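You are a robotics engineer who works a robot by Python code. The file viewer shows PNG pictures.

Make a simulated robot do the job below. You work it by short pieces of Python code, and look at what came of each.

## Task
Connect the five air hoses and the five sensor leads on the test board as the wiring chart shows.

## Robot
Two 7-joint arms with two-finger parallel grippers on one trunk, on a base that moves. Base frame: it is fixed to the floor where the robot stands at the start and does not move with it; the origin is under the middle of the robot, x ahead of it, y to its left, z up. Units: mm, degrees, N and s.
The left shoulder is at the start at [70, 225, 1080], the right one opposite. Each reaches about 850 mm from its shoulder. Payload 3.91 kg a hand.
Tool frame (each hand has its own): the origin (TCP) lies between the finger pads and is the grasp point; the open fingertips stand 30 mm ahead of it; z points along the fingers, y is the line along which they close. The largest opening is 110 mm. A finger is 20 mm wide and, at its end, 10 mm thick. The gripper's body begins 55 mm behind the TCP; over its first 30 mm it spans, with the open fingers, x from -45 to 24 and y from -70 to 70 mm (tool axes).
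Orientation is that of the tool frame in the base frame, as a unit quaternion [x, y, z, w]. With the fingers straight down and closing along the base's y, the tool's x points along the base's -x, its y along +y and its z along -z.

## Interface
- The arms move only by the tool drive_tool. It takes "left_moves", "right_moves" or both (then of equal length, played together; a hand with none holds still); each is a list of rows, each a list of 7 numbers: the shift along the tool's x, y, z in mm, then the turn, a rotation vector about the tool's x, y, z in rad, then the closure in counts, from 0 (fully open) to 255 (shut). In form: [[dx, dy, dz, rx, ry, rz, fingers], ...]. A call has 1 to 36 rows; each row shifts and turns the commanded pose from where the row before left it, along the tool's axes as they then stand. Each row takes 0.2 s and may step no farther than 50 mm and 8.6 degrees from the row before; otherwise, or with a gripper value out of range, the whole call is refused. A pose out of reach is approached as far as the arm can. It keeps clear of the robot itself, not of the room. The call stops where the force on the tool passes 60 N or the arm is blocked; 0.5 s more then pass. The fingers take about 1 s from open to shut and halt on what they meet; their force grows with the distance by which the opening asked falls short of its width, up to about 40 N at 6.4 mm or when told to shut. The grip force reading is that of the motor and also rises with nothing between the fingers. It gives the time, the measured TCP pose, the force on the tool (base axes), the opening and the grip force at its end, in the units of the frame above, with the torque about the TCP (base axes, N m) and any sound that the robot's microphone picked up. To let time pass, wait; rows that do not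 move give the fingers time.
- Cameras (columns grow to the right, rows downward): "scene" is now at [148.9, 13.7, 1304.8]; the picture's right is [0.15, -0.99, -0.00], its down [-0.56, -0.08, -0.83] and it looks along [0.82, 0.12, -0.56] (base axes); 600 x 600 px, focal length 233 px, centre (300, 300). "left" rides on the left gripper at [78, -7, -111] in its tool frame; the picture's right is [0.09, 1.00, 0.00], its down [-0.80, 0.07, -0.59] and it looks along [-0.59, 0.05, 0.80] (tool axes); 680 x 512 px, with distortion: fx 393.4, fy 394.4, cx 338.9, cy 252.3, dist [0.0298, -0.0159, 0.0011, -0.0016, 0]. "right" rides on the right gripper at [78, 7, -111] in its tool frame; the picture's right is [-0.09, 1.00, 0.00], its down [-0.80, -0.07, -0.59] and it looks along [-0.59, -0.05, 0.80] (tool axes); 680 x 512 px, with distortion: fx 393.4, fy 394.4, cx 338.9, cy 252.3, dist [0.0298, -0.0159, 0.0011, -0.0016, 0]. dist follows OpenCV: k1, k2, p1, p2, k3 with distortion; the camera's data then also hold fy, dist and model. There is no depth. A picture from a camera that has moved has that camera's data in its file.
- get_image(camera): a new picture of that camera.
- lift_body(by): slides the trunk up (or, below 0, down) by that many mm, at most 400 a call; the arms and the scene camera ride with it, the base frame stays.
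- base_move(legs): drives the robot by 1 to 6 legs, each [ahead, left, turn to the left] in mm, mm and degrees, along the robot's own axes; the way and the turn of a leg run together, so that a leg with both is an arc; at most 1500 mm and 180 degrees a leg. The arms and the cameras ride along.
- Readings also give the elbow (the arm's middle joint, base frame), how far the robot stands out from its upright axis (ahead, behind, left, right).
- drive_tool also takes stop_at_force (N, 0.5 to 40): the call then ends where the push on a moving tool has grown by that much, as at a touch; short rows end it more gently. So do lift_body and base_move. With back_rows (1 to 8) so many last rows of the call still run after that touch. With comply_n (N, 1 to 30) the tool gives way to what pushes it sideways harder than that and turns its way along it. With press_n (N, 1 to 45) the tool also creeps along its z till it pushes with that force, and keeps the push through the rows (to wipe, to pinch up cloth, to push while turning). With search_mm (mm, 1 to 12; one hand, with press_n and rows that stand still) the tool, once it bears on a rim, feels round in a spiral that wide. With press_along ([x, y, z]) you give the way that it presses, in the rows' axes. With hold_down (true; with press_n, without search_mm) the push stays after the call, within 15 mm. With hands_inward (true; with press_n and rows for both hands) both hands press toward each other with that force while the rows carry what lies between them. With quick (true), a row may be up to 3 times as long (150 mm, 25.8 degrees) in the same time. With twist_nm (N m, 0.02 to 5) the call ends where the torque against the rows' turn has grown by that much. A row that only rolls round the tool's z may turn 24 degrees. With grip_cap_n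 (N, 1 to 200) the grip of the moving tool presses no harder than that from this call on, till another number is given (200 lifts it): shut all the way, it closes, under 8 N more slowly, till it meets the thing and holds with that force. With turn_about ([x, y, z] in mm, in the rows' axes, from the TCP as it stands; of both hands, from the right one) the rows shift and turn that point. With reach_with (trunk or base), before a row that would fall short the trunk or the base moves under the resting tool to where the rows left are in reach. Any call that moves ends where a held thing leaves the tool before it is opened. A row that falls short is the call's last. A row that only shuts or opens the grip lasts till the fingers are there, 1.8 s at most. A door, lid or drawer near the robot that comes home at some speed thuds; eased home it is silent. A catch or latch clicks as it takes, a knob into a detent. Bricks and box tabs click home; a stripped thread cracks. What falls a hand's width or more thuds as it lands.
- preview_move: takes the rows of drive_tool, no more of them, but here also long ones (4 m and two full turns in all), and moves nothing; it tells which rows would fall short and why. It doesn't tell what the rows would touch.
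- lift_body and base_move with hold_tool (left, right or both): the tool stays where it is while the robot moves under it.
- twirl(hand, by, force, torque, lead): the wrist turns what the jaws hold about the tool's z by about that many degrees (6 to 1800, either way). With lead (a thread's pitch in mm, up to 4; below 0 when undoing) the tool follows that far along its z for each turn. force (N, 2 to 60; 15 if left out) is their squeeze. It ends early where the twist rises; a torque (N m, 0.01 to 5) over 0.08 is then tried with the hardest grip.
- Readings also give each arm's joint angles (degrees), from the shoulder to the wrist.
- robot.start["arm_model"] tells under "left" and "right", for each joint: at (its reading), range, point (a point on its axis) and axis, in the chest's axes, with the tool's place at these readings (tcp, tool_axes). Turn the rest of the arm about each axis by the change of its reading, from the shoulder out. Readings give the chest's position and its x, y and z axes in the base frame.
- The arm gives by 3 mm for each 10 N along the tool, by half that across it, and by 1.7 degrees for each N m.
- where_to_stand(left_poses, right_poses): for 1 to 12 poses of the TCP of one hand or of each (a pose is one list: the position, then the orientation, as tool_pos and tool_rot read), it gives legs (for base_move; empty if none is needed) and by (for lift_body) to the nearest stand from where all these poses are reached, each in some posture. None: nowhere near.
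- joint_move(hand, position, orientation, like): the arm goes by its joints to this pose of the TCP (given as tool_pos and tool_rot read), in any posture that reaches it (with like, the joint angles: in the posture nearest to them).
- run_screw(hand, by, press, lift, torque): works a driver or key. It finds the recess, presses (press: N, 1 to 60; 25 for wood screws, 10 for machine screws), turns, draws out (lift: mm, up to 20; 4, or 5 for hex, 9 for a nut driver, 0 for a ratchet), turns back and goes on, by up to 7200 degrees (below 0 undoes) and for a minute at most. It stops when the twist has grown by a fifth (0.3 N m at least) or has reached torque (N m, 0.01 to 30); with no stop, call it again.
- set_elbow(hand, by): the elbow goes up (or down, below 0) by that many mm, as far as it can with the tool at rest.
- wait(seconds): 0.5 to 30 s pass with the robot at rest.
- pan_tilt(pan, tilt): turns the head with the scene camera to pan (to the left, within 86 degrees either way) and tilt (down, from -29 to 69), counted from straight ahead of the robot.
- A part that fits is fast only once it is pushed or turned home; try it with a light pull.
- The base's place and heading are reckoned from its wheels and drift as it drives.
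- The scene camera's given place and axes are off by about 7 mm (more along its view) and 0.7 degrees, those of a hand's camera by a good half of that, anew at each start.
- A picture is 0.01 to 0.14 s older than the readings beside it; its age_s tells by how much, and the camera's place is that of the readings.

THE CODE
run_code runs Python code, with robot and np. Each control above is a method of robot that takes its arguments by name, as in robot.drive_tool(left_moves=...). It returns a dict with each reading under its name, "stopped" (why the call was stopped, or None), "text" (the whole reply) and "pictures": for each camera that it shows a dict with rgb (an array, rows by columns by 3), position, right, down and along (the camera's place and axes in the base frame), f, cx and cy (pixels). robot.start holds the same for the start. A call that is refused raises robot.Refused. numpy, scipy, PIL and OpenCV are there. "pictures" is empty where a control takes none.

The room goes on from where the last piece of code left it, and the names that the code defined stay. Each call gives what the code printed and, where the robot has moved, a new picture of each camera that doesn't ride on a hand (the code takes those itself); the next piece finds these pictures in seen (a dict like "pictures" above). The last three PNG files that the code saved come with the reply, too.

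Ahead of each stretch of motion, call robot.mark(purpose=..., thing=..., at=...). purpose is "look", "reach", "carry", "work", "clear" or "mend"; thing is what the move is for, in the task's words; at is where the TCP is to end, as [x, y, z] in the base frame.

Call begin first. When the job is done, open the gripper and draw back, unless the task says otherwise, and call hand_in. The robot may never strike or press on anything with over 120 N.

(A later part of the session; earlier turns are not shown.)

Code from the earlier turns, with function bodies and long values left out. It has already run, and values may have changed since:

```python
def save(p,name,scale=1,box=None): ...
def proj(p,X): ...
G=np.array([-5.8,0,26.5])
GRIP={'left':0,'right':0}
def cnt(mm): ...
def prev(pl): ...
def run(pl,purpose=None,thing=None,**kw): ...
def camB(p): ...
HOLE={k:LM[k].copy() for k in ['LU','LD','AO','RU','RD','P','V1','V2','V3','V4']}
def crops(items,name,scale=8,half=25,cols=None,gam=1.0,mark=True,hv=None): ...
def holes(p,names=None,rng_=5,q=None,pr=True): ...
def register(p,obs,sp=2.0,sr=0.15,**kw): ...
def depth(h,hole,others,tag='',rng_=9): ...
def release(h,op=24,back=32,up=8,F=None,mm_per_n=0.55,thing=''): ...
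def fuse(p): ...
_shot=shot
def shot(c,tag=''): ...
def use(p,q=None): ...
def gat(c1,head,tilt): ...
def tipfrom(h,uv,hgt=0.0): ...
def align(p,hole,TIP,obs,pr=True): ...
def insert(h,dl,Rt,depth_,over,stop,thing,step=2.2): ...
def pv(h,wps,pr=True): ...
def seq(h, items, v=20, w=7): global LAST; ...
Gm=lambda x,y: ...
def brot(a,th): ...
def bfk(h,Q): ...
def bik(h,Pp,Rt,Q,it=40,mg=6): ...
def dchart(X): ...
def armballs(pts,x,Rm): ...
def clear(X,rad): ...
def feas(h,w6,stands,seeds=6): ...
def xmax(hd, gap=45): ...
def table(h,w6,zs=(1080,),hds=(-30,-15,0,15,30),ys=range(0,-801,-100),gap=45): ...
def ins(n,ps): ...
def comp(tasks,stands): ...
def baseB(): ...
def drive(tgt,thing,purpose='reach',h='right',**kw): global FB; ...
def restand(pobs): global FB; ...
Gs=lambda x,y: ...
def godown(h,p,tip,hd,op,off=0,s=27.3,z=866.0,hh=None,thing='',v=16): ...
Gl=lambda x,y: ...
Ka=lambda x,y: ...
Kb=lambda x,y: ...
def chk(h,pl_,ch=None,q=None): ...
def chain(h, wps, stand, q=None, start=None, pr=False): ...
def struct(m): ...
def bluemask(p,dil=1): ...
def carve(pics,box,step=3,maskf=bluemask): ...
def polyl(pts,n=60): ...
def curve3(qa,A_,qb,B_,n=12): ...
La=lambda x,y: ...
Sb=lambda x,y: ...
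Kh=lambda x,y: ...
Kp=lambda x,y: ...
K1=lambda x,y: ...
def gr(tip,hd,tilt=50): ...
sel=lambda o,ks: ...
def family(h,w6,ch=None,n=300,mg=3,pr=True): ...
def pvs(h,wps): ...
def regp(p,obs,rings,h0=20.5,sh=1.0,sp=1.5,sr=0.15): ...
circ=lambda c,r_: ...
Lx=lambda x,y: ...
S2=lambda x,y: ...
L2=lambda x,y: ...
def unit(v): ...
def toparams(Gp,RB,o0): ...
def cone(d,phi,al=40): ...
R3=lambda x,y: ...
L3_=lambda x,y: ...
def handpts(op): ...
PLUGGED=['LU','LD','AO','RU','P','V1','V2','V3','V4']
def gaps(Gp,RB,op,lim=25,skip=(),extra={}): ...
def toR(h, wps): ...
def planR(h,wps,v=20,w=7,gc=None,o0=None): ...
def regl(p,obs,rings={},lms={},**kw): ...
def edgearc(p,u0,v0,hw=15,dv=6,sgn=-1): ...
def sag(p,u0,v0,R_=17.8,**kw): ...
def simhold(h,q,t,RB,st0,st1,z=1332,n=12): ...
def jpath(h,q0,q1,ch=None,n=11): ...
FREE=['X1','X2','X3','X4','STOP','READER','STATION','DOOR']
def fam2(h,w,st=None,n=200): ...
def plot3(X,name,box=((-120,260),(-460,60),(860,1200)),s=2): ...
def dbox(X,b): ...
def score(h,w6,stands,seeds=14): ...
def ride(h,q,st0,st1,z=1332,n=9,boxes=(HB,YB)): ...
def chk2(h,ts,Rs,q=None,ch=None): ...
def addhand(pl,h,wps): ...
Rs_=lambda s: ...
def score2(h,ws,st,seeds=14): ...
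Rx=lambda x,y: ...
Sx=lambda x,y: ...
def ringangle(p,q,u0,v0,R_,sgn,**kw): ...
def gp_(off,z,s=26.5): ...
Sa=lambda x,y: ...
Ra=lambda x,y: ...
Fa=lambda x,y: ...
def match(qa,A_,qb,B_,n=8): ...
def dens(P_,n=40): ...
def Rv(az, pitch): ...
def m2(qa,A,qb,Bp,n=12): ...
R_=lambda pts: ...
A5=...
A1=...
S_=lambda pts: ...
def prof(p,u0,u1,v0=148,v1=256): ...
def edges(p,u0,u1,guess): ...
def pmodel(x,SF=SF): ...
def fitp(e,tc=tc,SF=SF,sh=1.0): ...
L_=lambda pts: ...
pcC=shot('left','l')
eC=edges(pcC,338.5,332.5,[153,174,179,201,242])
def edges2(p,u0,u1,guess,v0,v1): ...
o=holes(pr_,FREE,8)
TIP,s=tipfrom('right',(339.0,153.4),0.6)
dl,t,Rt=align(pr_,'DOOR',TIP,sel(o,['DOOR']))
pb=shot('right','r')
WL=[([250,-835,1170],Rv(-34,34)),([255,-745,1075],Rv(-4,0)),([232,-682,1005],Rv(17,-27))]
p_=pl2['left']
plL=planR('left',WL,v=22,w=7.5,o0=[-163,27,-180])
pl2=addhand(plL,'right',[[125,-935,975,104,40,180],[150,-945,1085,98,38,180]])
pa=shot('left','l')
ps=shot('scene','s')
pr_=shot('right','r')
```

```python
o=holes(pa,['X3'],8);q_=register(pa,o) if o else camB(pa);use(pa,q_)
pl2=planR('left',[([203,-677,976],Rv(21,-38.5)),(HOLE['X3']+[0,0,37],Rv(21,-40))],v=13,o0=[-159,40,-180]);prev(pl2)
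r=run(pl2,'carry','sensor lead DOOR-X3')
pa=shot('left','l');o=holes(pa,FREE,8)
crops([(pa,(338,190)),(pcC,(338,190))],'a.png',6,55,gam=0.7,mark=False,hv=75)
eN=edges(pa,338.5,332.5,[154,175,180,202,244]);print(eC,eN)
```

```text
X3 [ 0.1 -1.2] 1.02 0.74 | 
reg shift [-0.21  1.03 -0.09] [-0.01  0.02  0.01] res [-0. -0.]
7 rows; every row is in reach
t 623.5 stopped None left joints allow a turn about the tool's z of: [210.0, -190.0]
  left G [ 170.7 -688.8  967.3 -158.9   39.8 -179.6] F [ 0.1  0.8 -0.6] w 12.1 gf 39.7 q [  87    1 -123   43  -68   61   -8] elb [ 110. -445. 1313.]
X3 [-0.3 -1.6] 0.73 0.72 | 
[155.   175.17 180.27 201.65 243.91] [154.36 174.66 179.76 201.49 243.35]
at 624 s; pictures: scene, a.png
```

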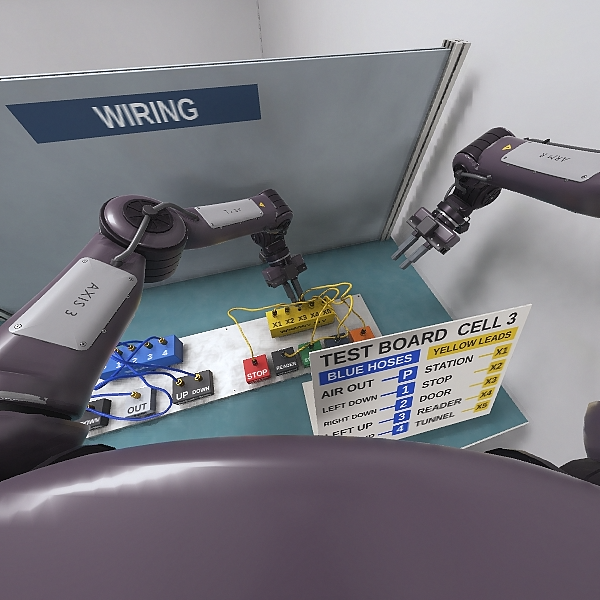

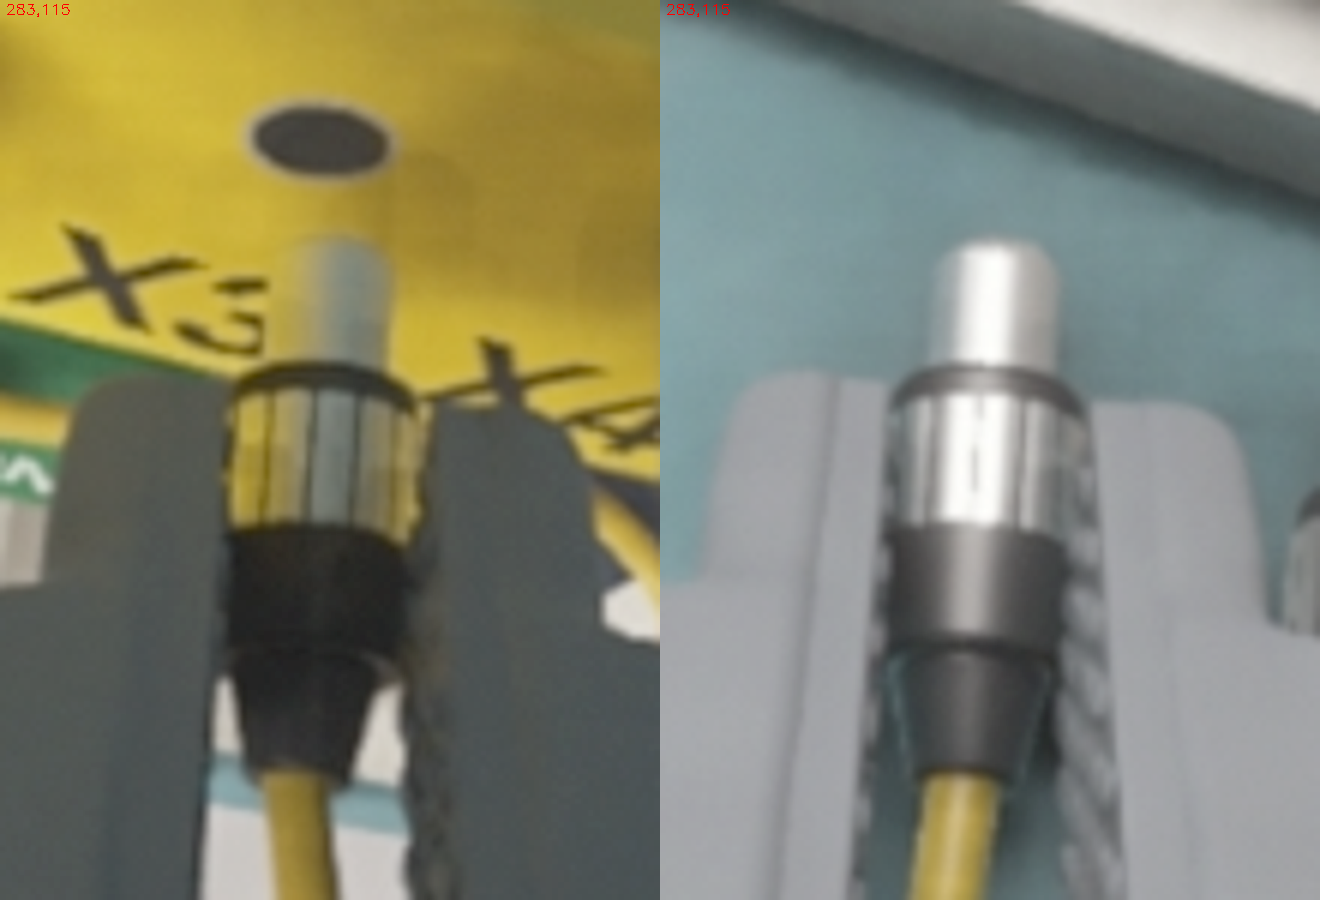

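```python
TIP,s=tipfrom('left',(338.4,154.0),0.3);print(s)
dl,t,Rt=align(pa,'X3',TIP,o)
r=insert('left',dl,Rt,12,10.5,22,'sensor lead DOOR-X3',step=2.6)
pb=shot('left','l')
crops([(pb,(340,190))],'a.png',5,130,gam=0.8,mark=False,hv=80)
```

```text
28.410815685824332
reg shift [-0.29  1.18 -0.32] [-0.02  0.05  0.01] res [-0. -0.]
delta [-0.66  1.37 -7.45] axis [ 0.01 -0.   -1.  ]
t 627.1 stopped stopped in row 12 (left hand): the force on the tool changed by as much as was asked; the commanded pose now lies on the row's line, as far along as the tool got left joints allow a turn about the tool's z of: [200.0, -200.0] heard: snap stopped in row 12 (left hand): the force on the tool changed by as much as was asked; the commanded pose now lies on the row's line, as far along as the tool got
  left G [ 169.6 -689.1  947.5 -158.8   40.4 -179.7] F [-0.3 -0.9 -0.7] w 12.1 gf 40.0 q [  85   -1 -126   40  -66   64   -8] elb [ 105. -457. 1296.]
at 627 s; pictures: scene, a.png
```

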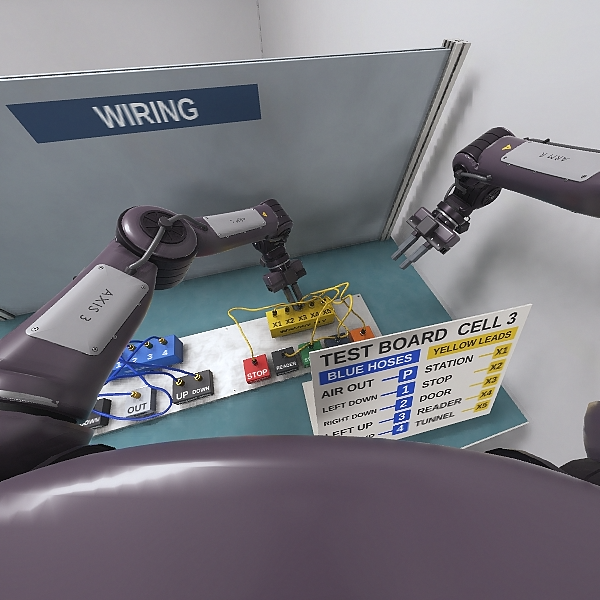

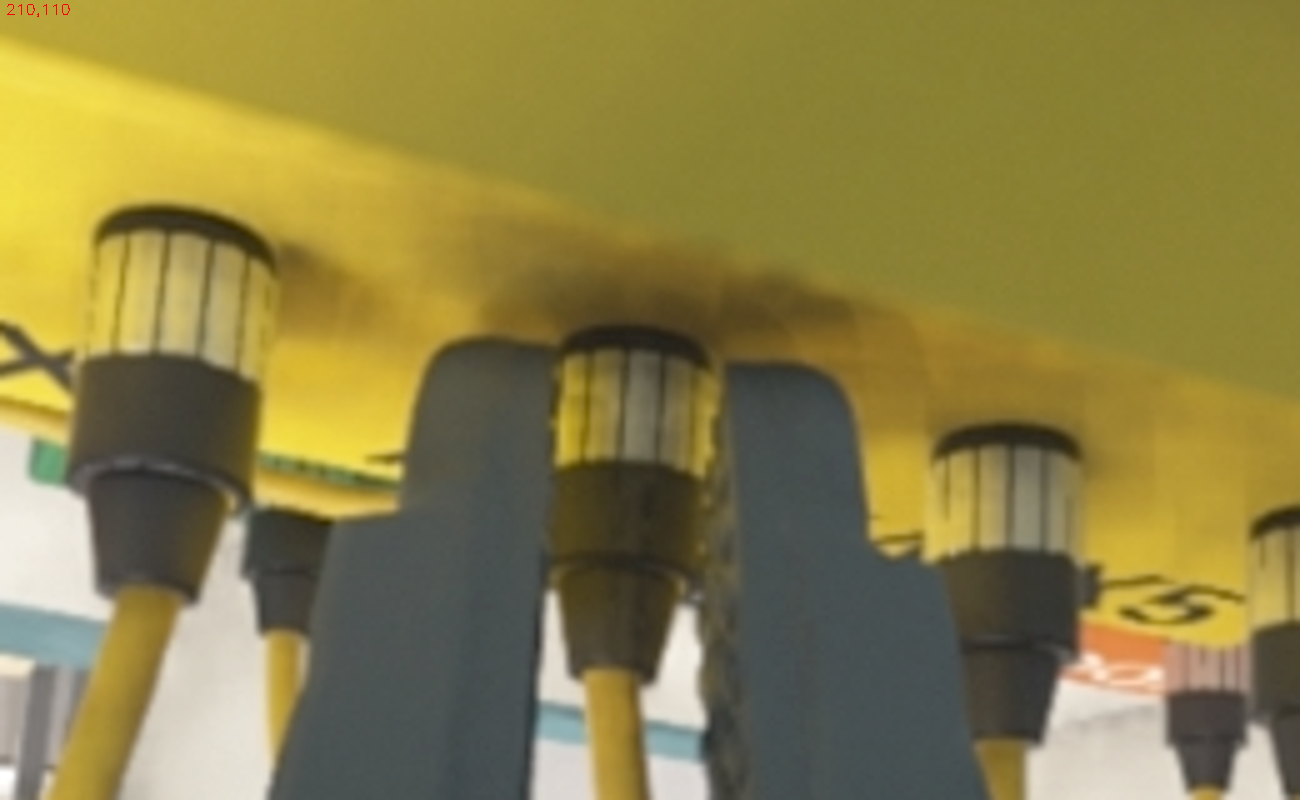

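```python
r=release('left',19,44,14,thing='sensor lead DOOR-X3')
PLUGGED.append('X3');FREE.remove('X3')
pa=shot('left','l');ps=shot('scene','s');pr_=shot('right','r')
save(pa,'a.png',2);crops([(ps,(305,325))],'b.png',8,85,mark=False,hv=65);save(pr_,'c.png',2)
```

```text
t 629.3 stopped None left joints allow a turn about the tool's z of: [200.0, -180.0]
  left G [ 211.3 -672.5  961.2 -159.2   39.9 -180. ] F [ 0.1 -0.1  0.9] w 18.9 gf 0.0 q [  86   -5 -142   30  -58   79   -5] elb [  98. -475. 1300.]
at 629 s; pictures: scene, a.png, b.png, c.png
```

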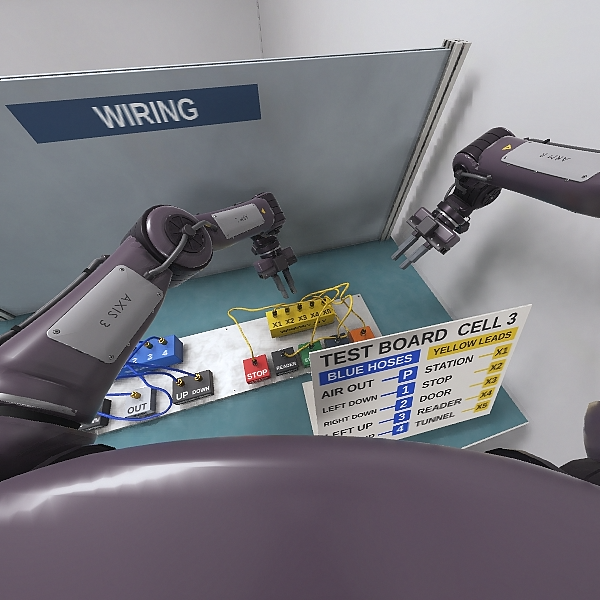

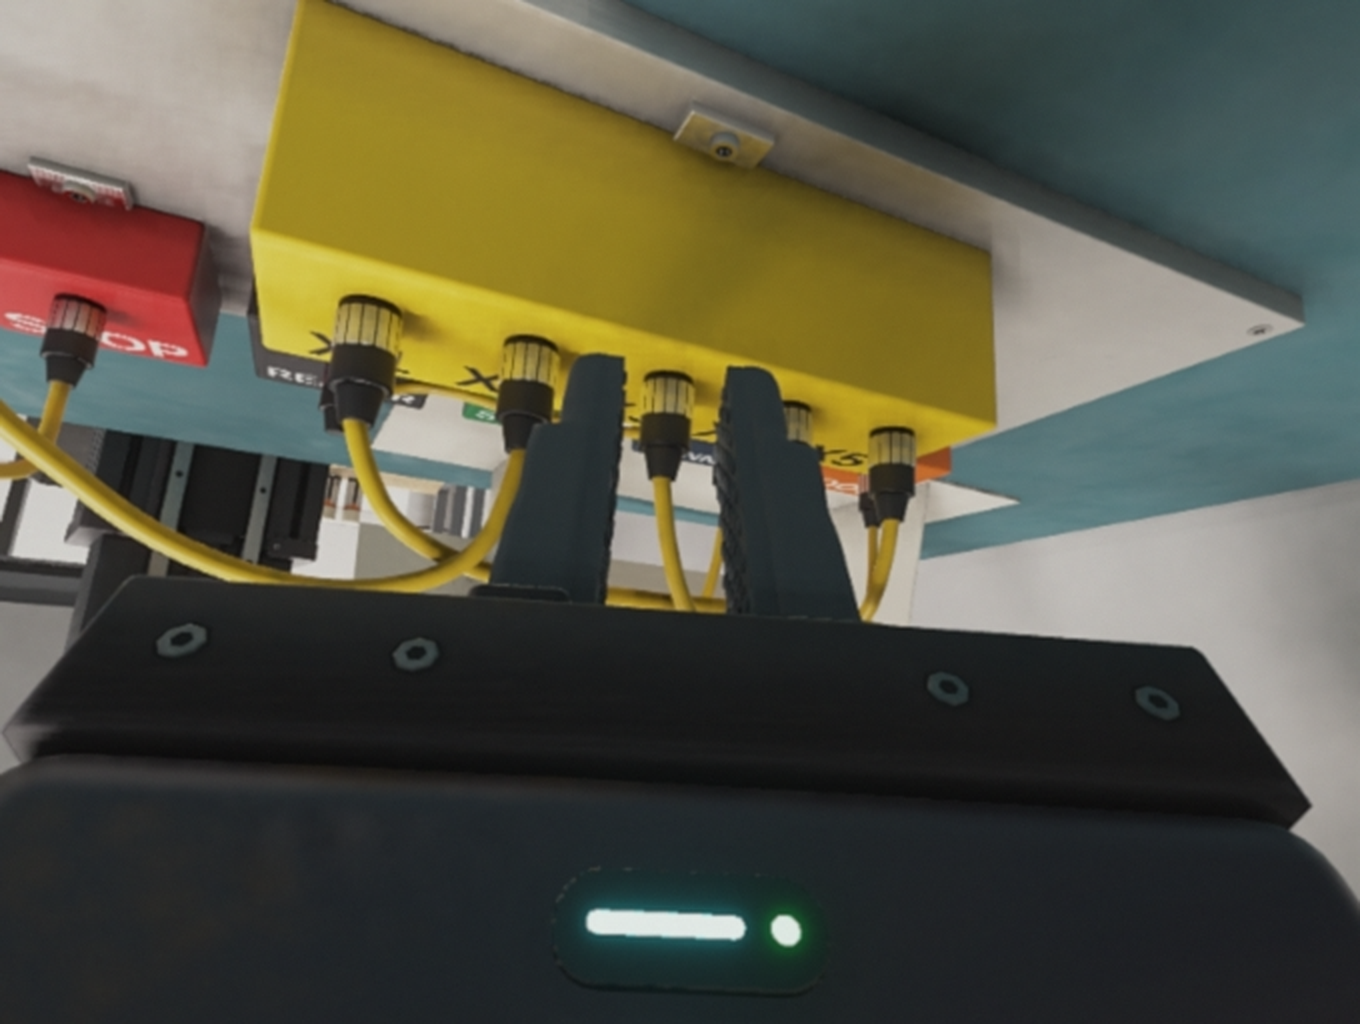

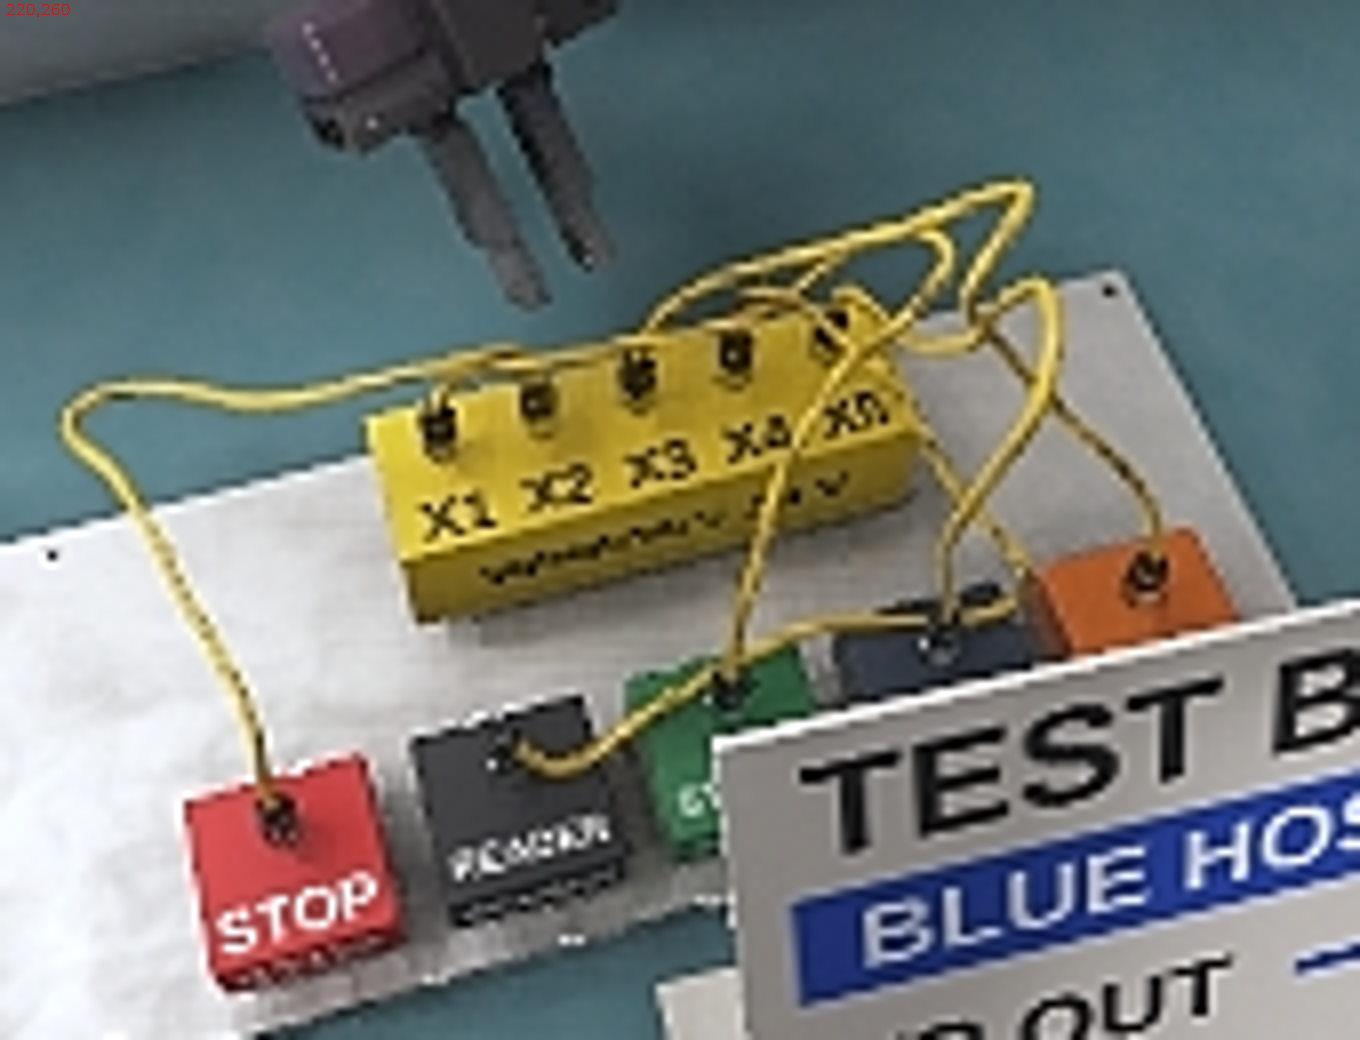

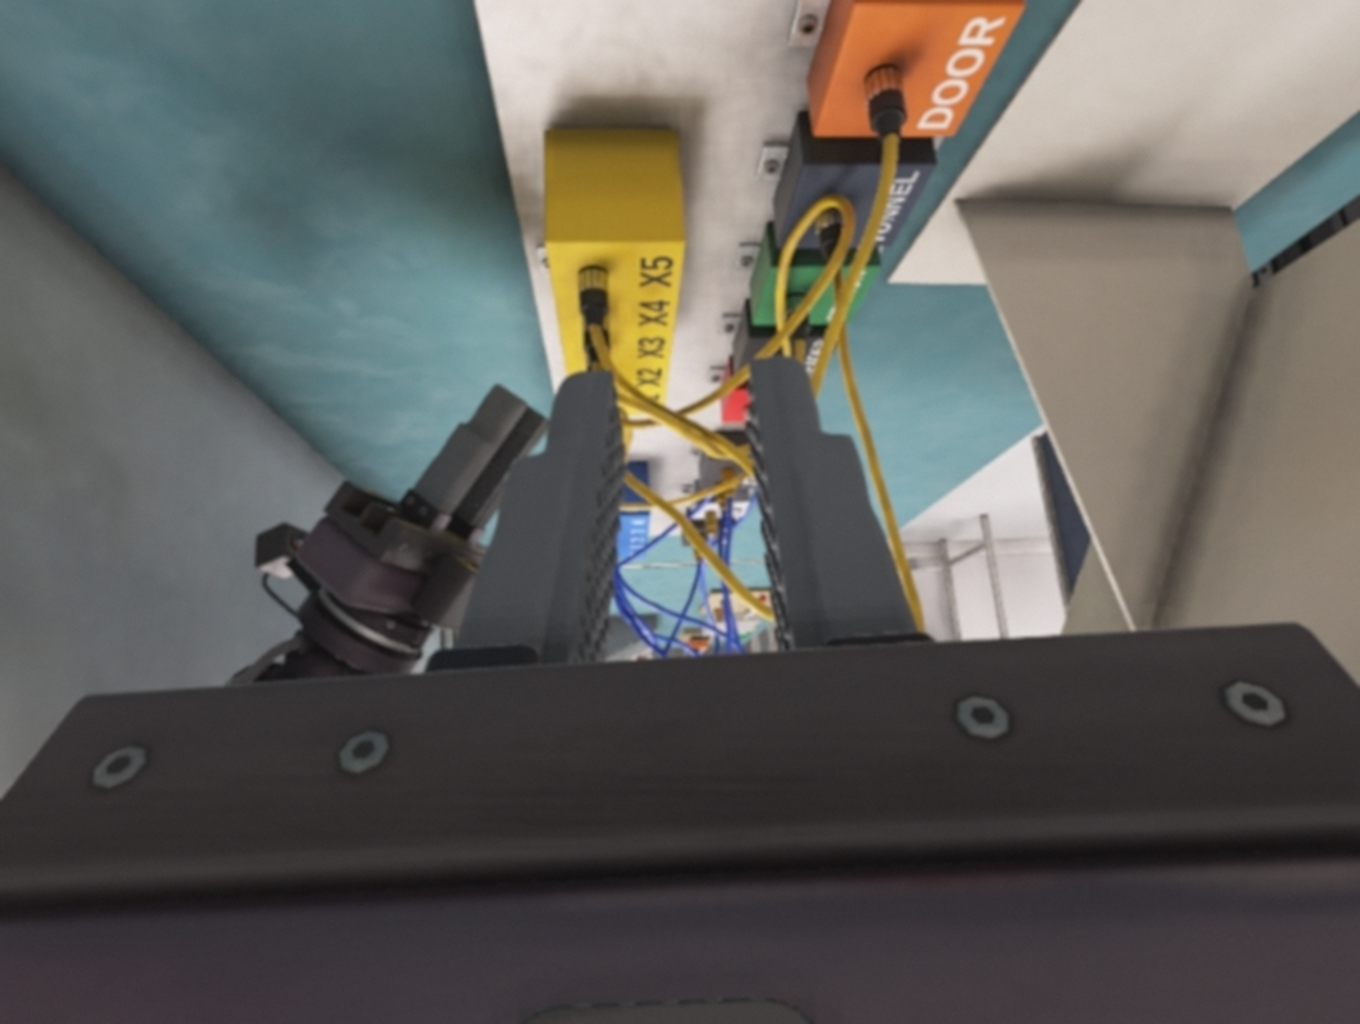

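```python
pl2=planR('left',[([226,-662,1010],Rv(19,-30)),([228,-640,1085],Rv(14,-16))],v=28,gc=cnt(60),o0=[-166,16,-180]);prev(pl2)
r=run(pl2,'clear','sensor lead DOOR-X3')
pa=shot('left','l');save(pa,'a.png',2);pEnd1=pa
```

```text
6 rows; every row is in reach
t 631.7 stopped None left joints allow a turn about the tool's z of: [190.0, -180.0]
  left G [ 227.6 -640.5 1084.4 -165.3   15.8 -179.6] F [ 0.6 -0.7  0.2] w 60.2 gf 0.0 q [ 110   11 -121   66  -73   44   -4] elb [ 109. -398. 1429.]
at 632 s; pictures: scene, a.png
```

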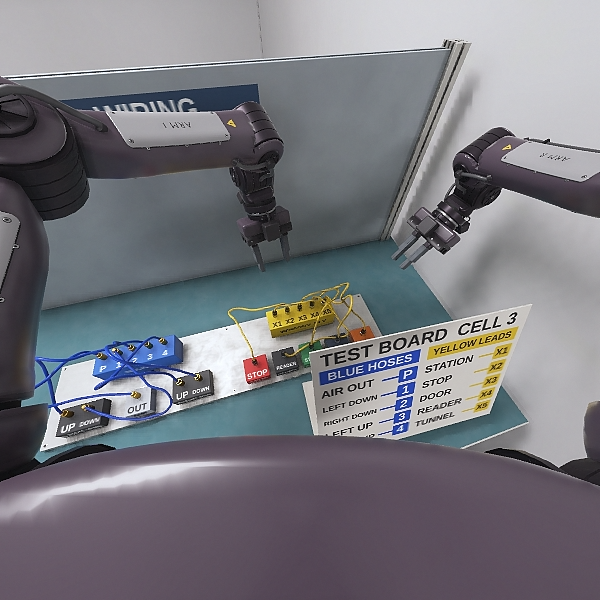

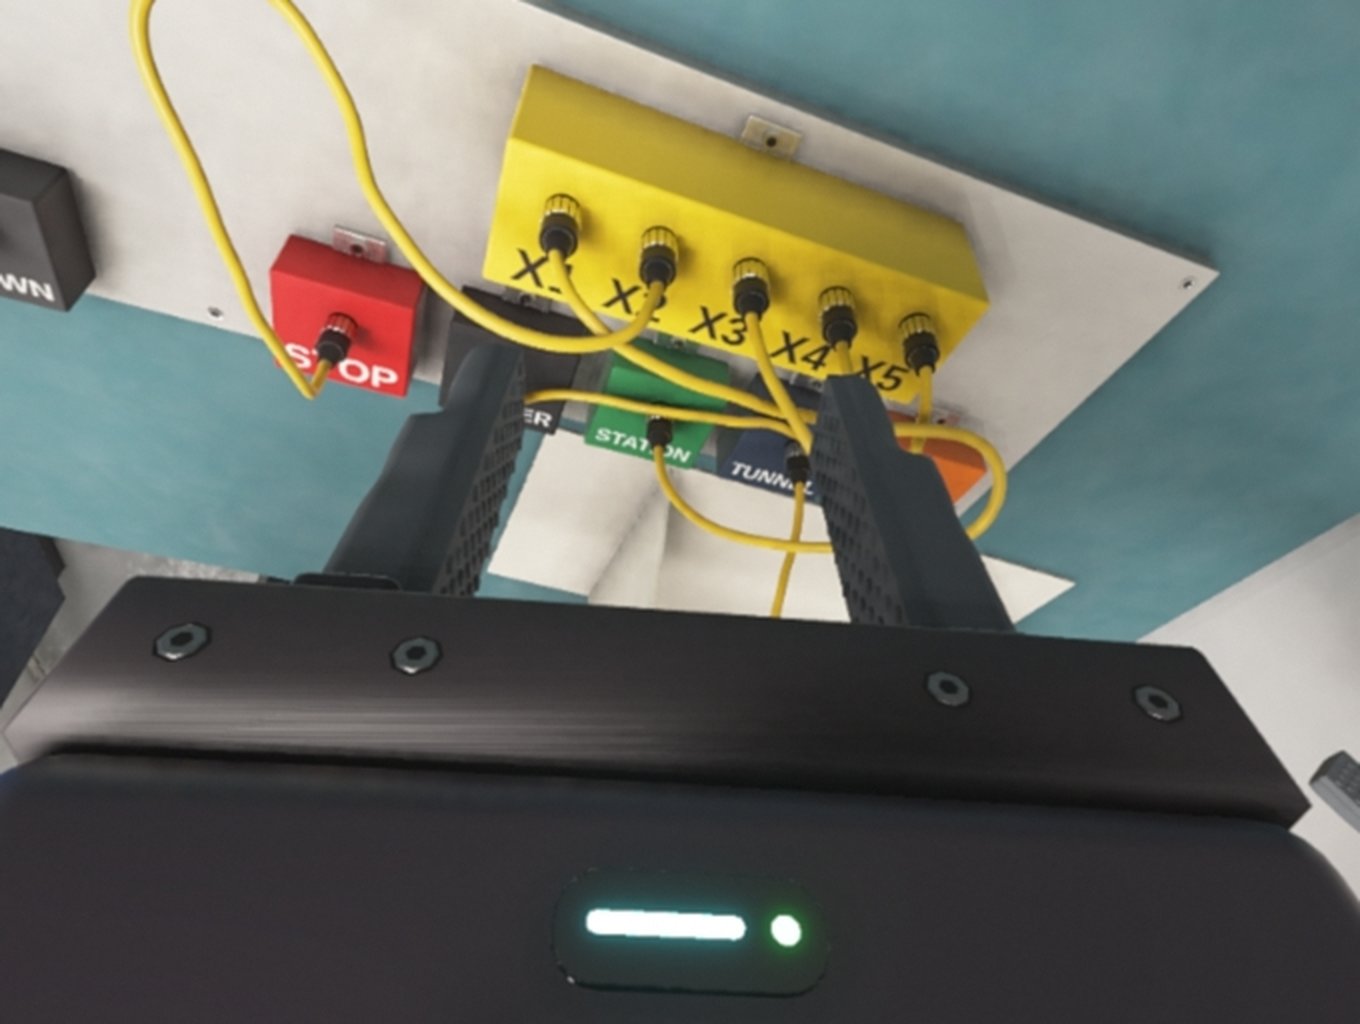

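```python
plL=planR('left',[([205,-560,1190],Rv(4,10)),([165,-420,1270],Rv(-10,30))],v=36,gc=0,o0=[-10,30,0])
pl2=addhand(plL,'right',[[140,-925,1270,92,40,180]])
N_=len(pl2['right']['rows'])
for i,row in enumerate(pl2['right']['rows']): row[6]=int(round(GRIP['right']*(1-(i+1)/N_)))
prev(pl2)
for hh in pl2:
    p_=pl2[hh];chk2(hh,p_['ts'],p_['Rs'])
r=run(pl2,'clear','test board')
pa=shot('left','l');ps=shot('scene','s');pr_=shot('right','r')
save(pa,'a.png',2);save(ps,'b.png',2);save(pr_,'c.png',2)
```

```text
10 rows; every row is in reach
left chart 212 hoses 157 err 0 qmin [ 110.   10. -125.   65.  -83.   16.  -16.] qmax [ 165.   62. -118.  136.  -73.   45.    1.] end [ 165.   62. -125.  136.  -83.   16.  -16.]
right chart 114 hoses 510 err 3 qmin [ 106.   30. -144.   54.  -81.   69.   -5.] qmax [ 132.   34. -134.   63.  -72.   84.    4.] end [ 132.   30. -144.   62.  -81.   84.    1.]
t 634.3 stopped None left joints allow a turn about the tool's z of: [150.0, -180.0] right joints allow a turn about the tool's z of: [160.0, 0.0]
  left G [ 166.8 -420.1 1271.   -10.8   29.4   -0.6] F [-1.2 -0.7 -0.7] w 110.2 gf 0.1 q [ 164   63 -124  136  -84   17  -16] elb [ -49. -115. 1484.]
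  right G [ 141.6 -924.1 1269.1   92.    40.1  180. ] F [ 0.3 -0.  -0.6] w 110.0 gf 0.1 q [ 134   32 -146   66  -72   84    9] elb [-155. -981. 1504.]
at 634 s; pictures: scene, a.png, b.png, c.png
```

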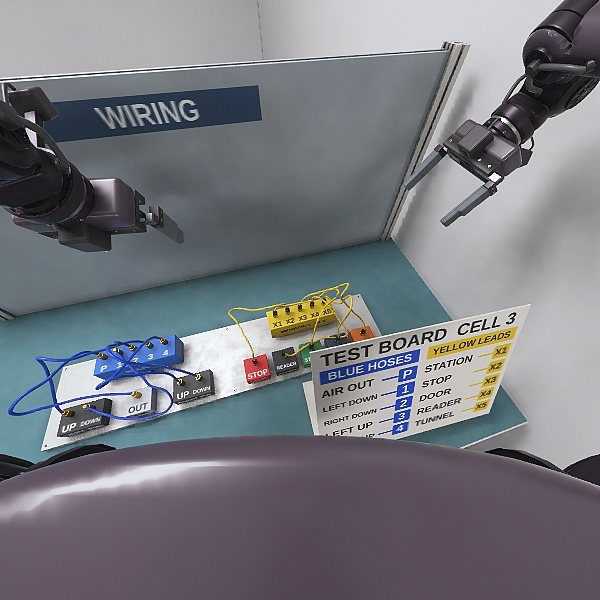

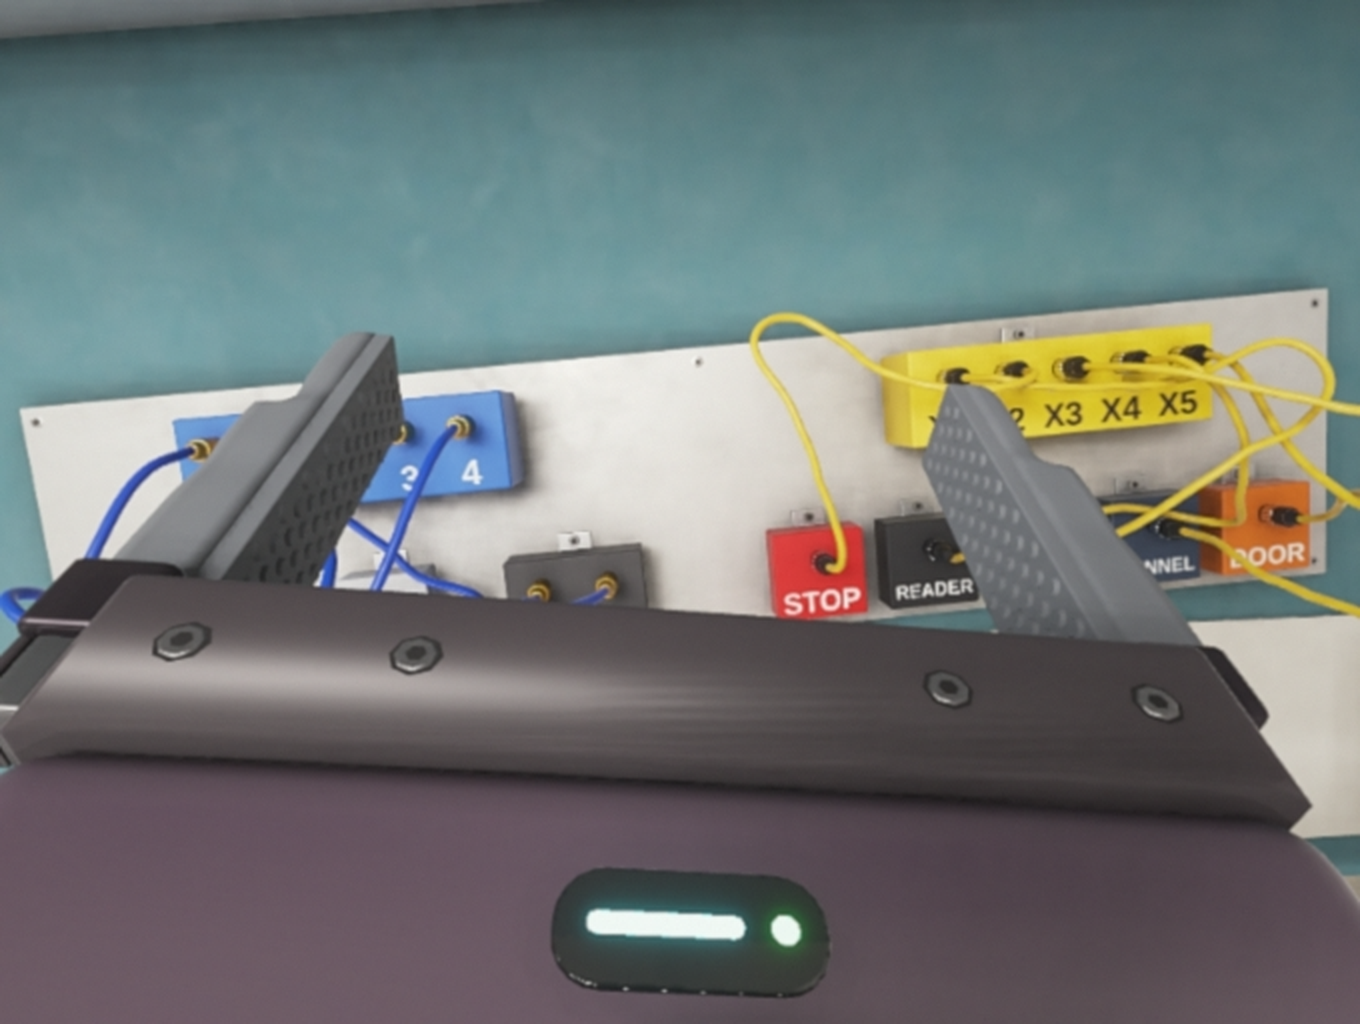

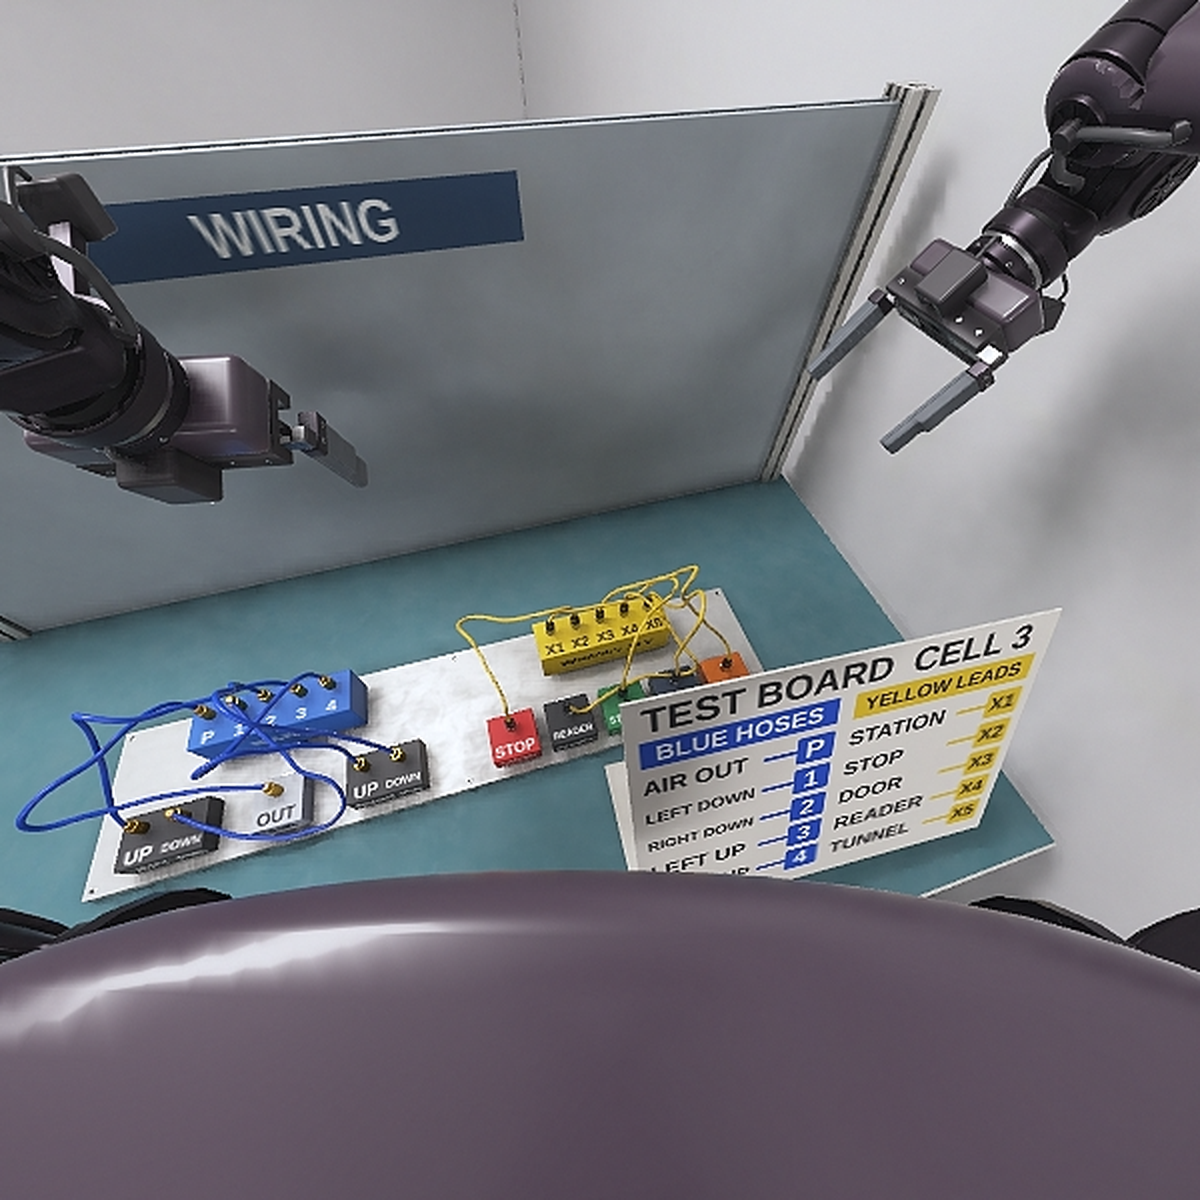

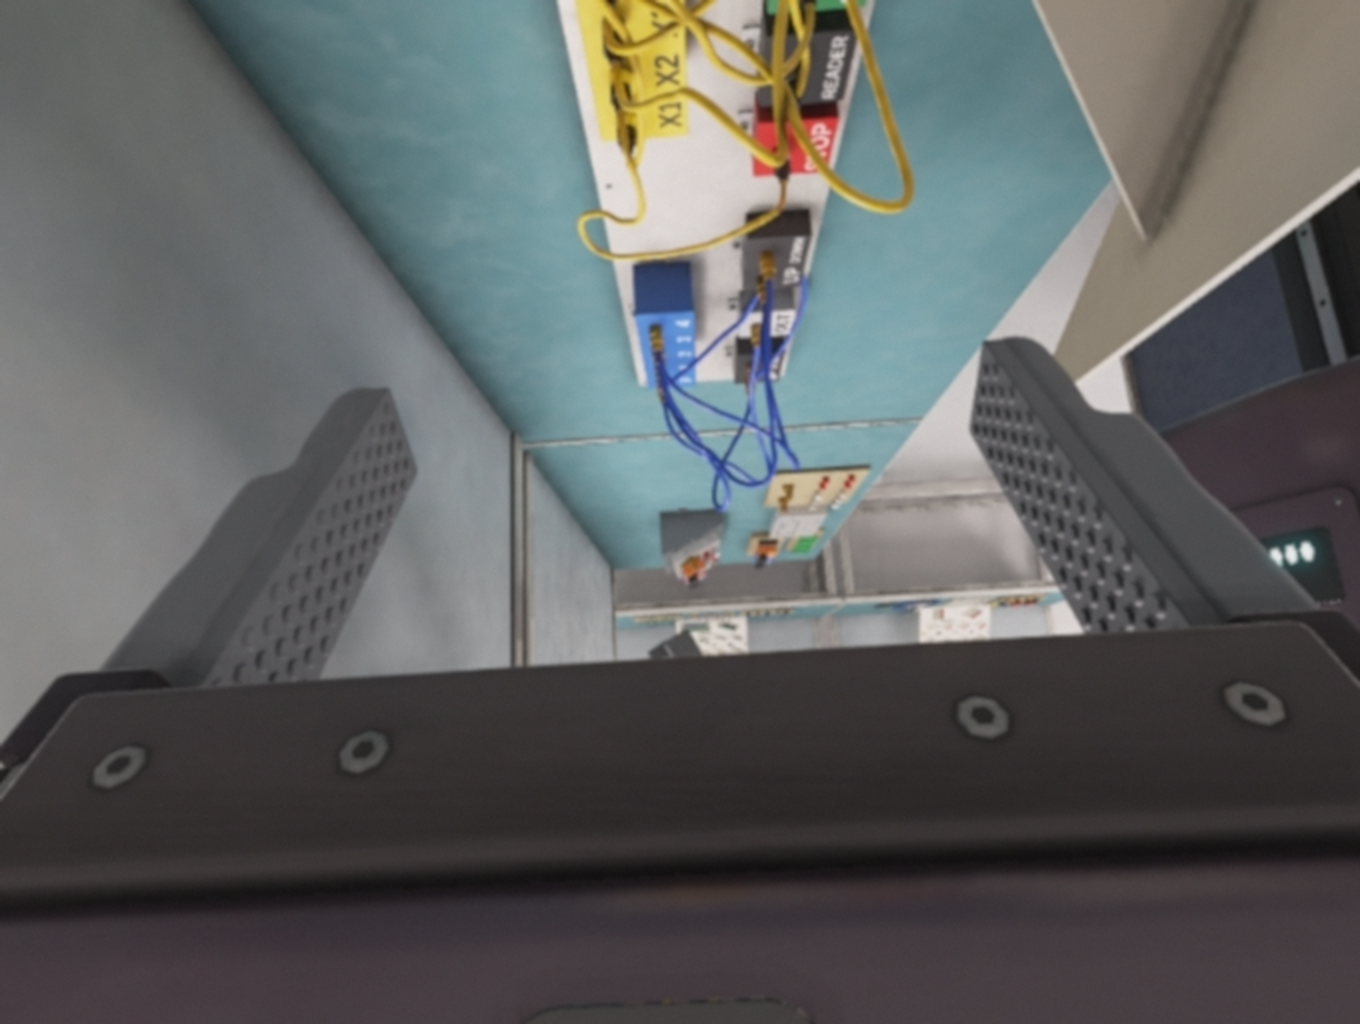

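```python
q1=camB(pEnd1);q2=camB(pa)
its=[]
for n in('STOP','STATION','TUNNEL','X3'):
    pts=proj(q1,[HOLE[n],HOLE[n]+[0,0,28.5]]);its.append((pEnd1,pts.mean(0),pts))
for n in('STOP','READER','TUNNEL','DOOR'):
    pts=proj(q2,[HOLE[n],HOLE[n]+[0,0,28.5]]);its.append((pa,pts.mean(0),pts))
crops(its,'a.png',8,21,cols=4,mark=False,gam=0.6)
L=[_shot('scene','s') for i in range(6)];pm=dict(L[0]);pm['rgb']=np.mean([np.asarray(p['rgb']).astype(float) for p in L],0)
crops([(pm,(112,388))],'b.png',6,112,hv=62,mark=False,gam=0.85)
crops([(pm,(420,372))],'c.png',6,116,hv=74,mark=False)
```

```text
at 634 s; pictures: a.png, b.png, c.png
```

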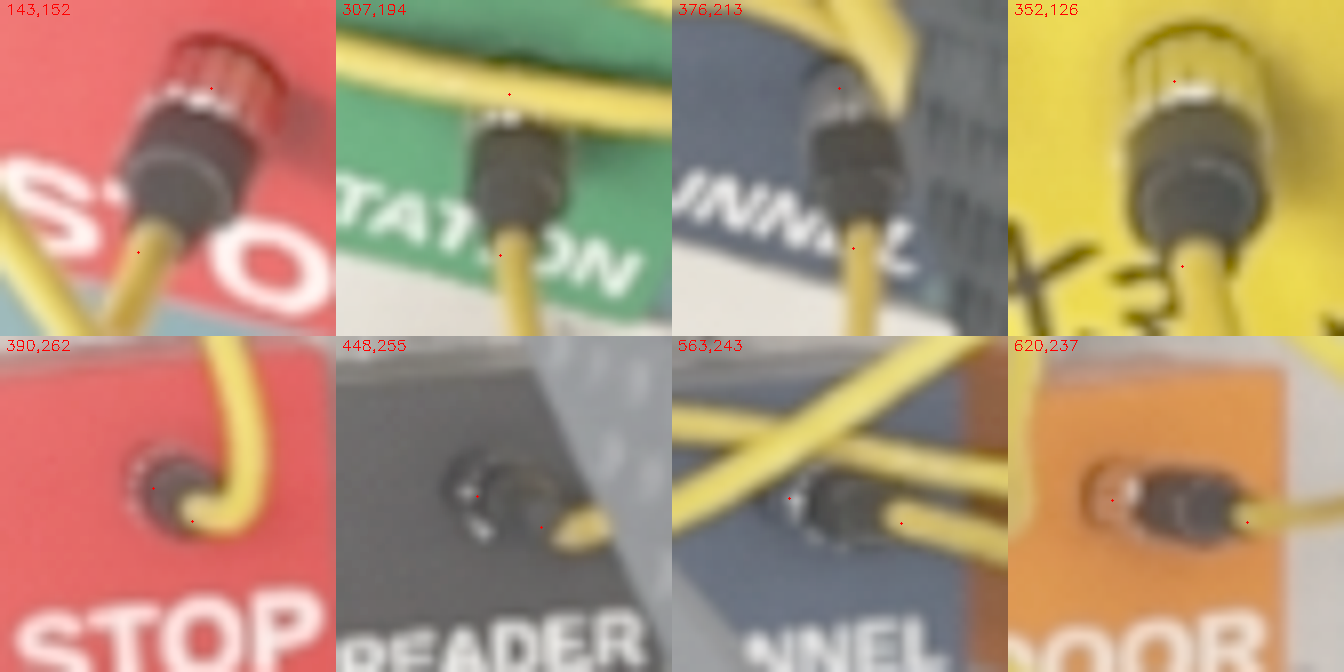

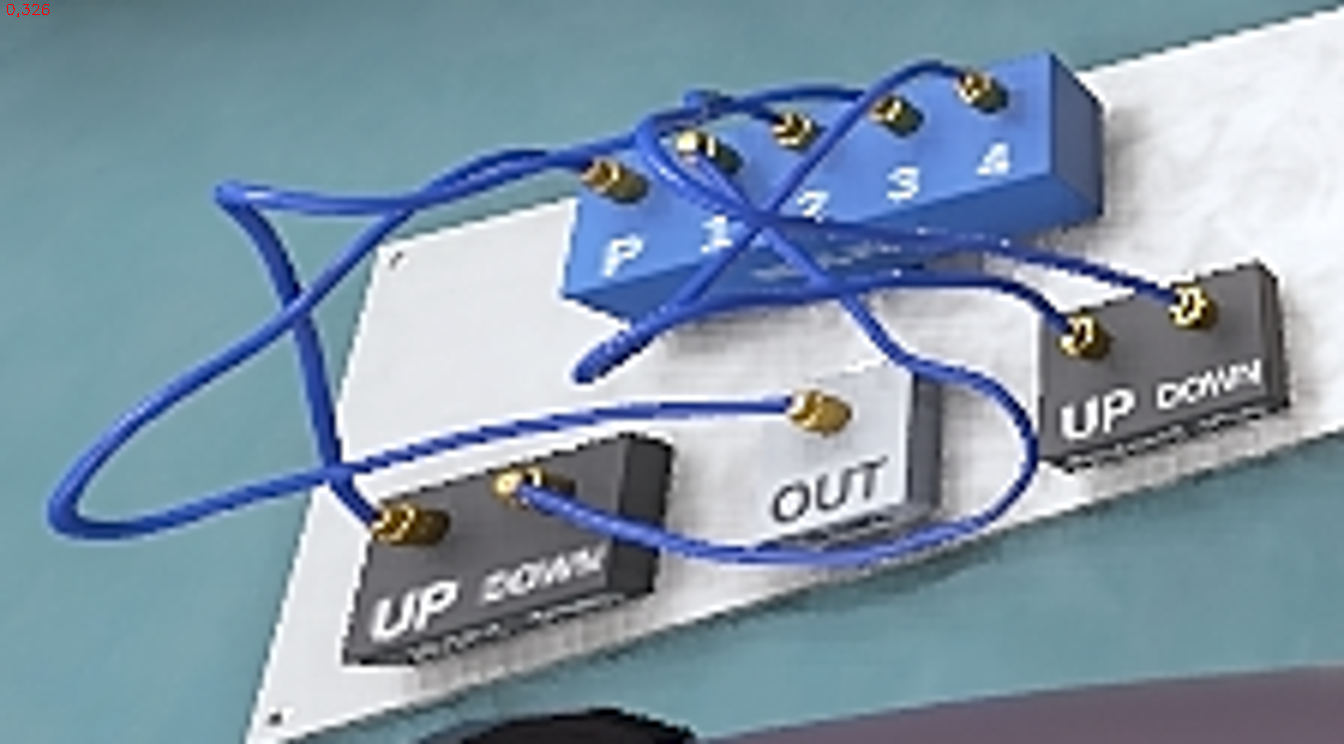

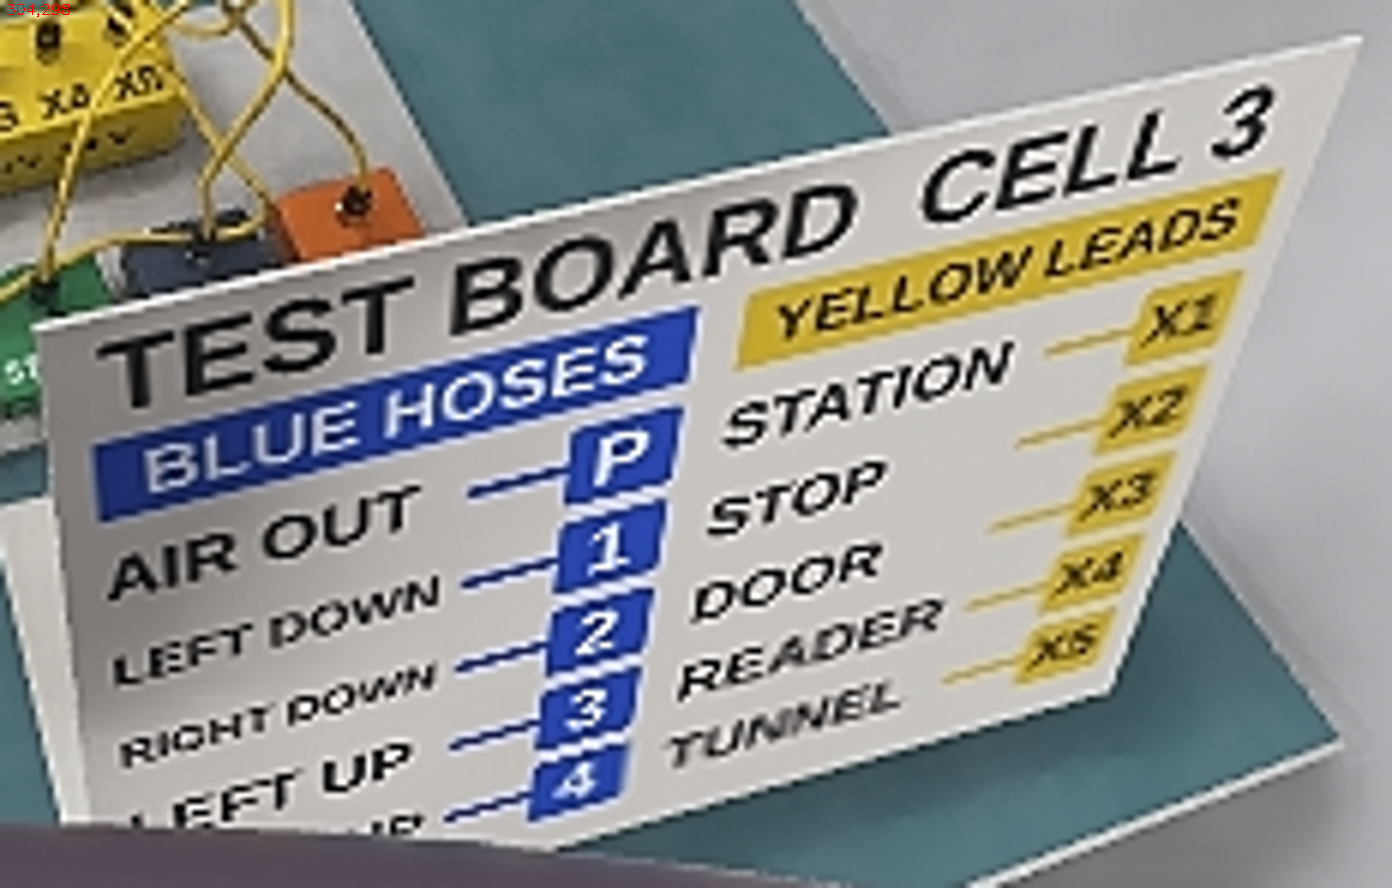

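Request:
hand_in()

```text
Handed in.
```

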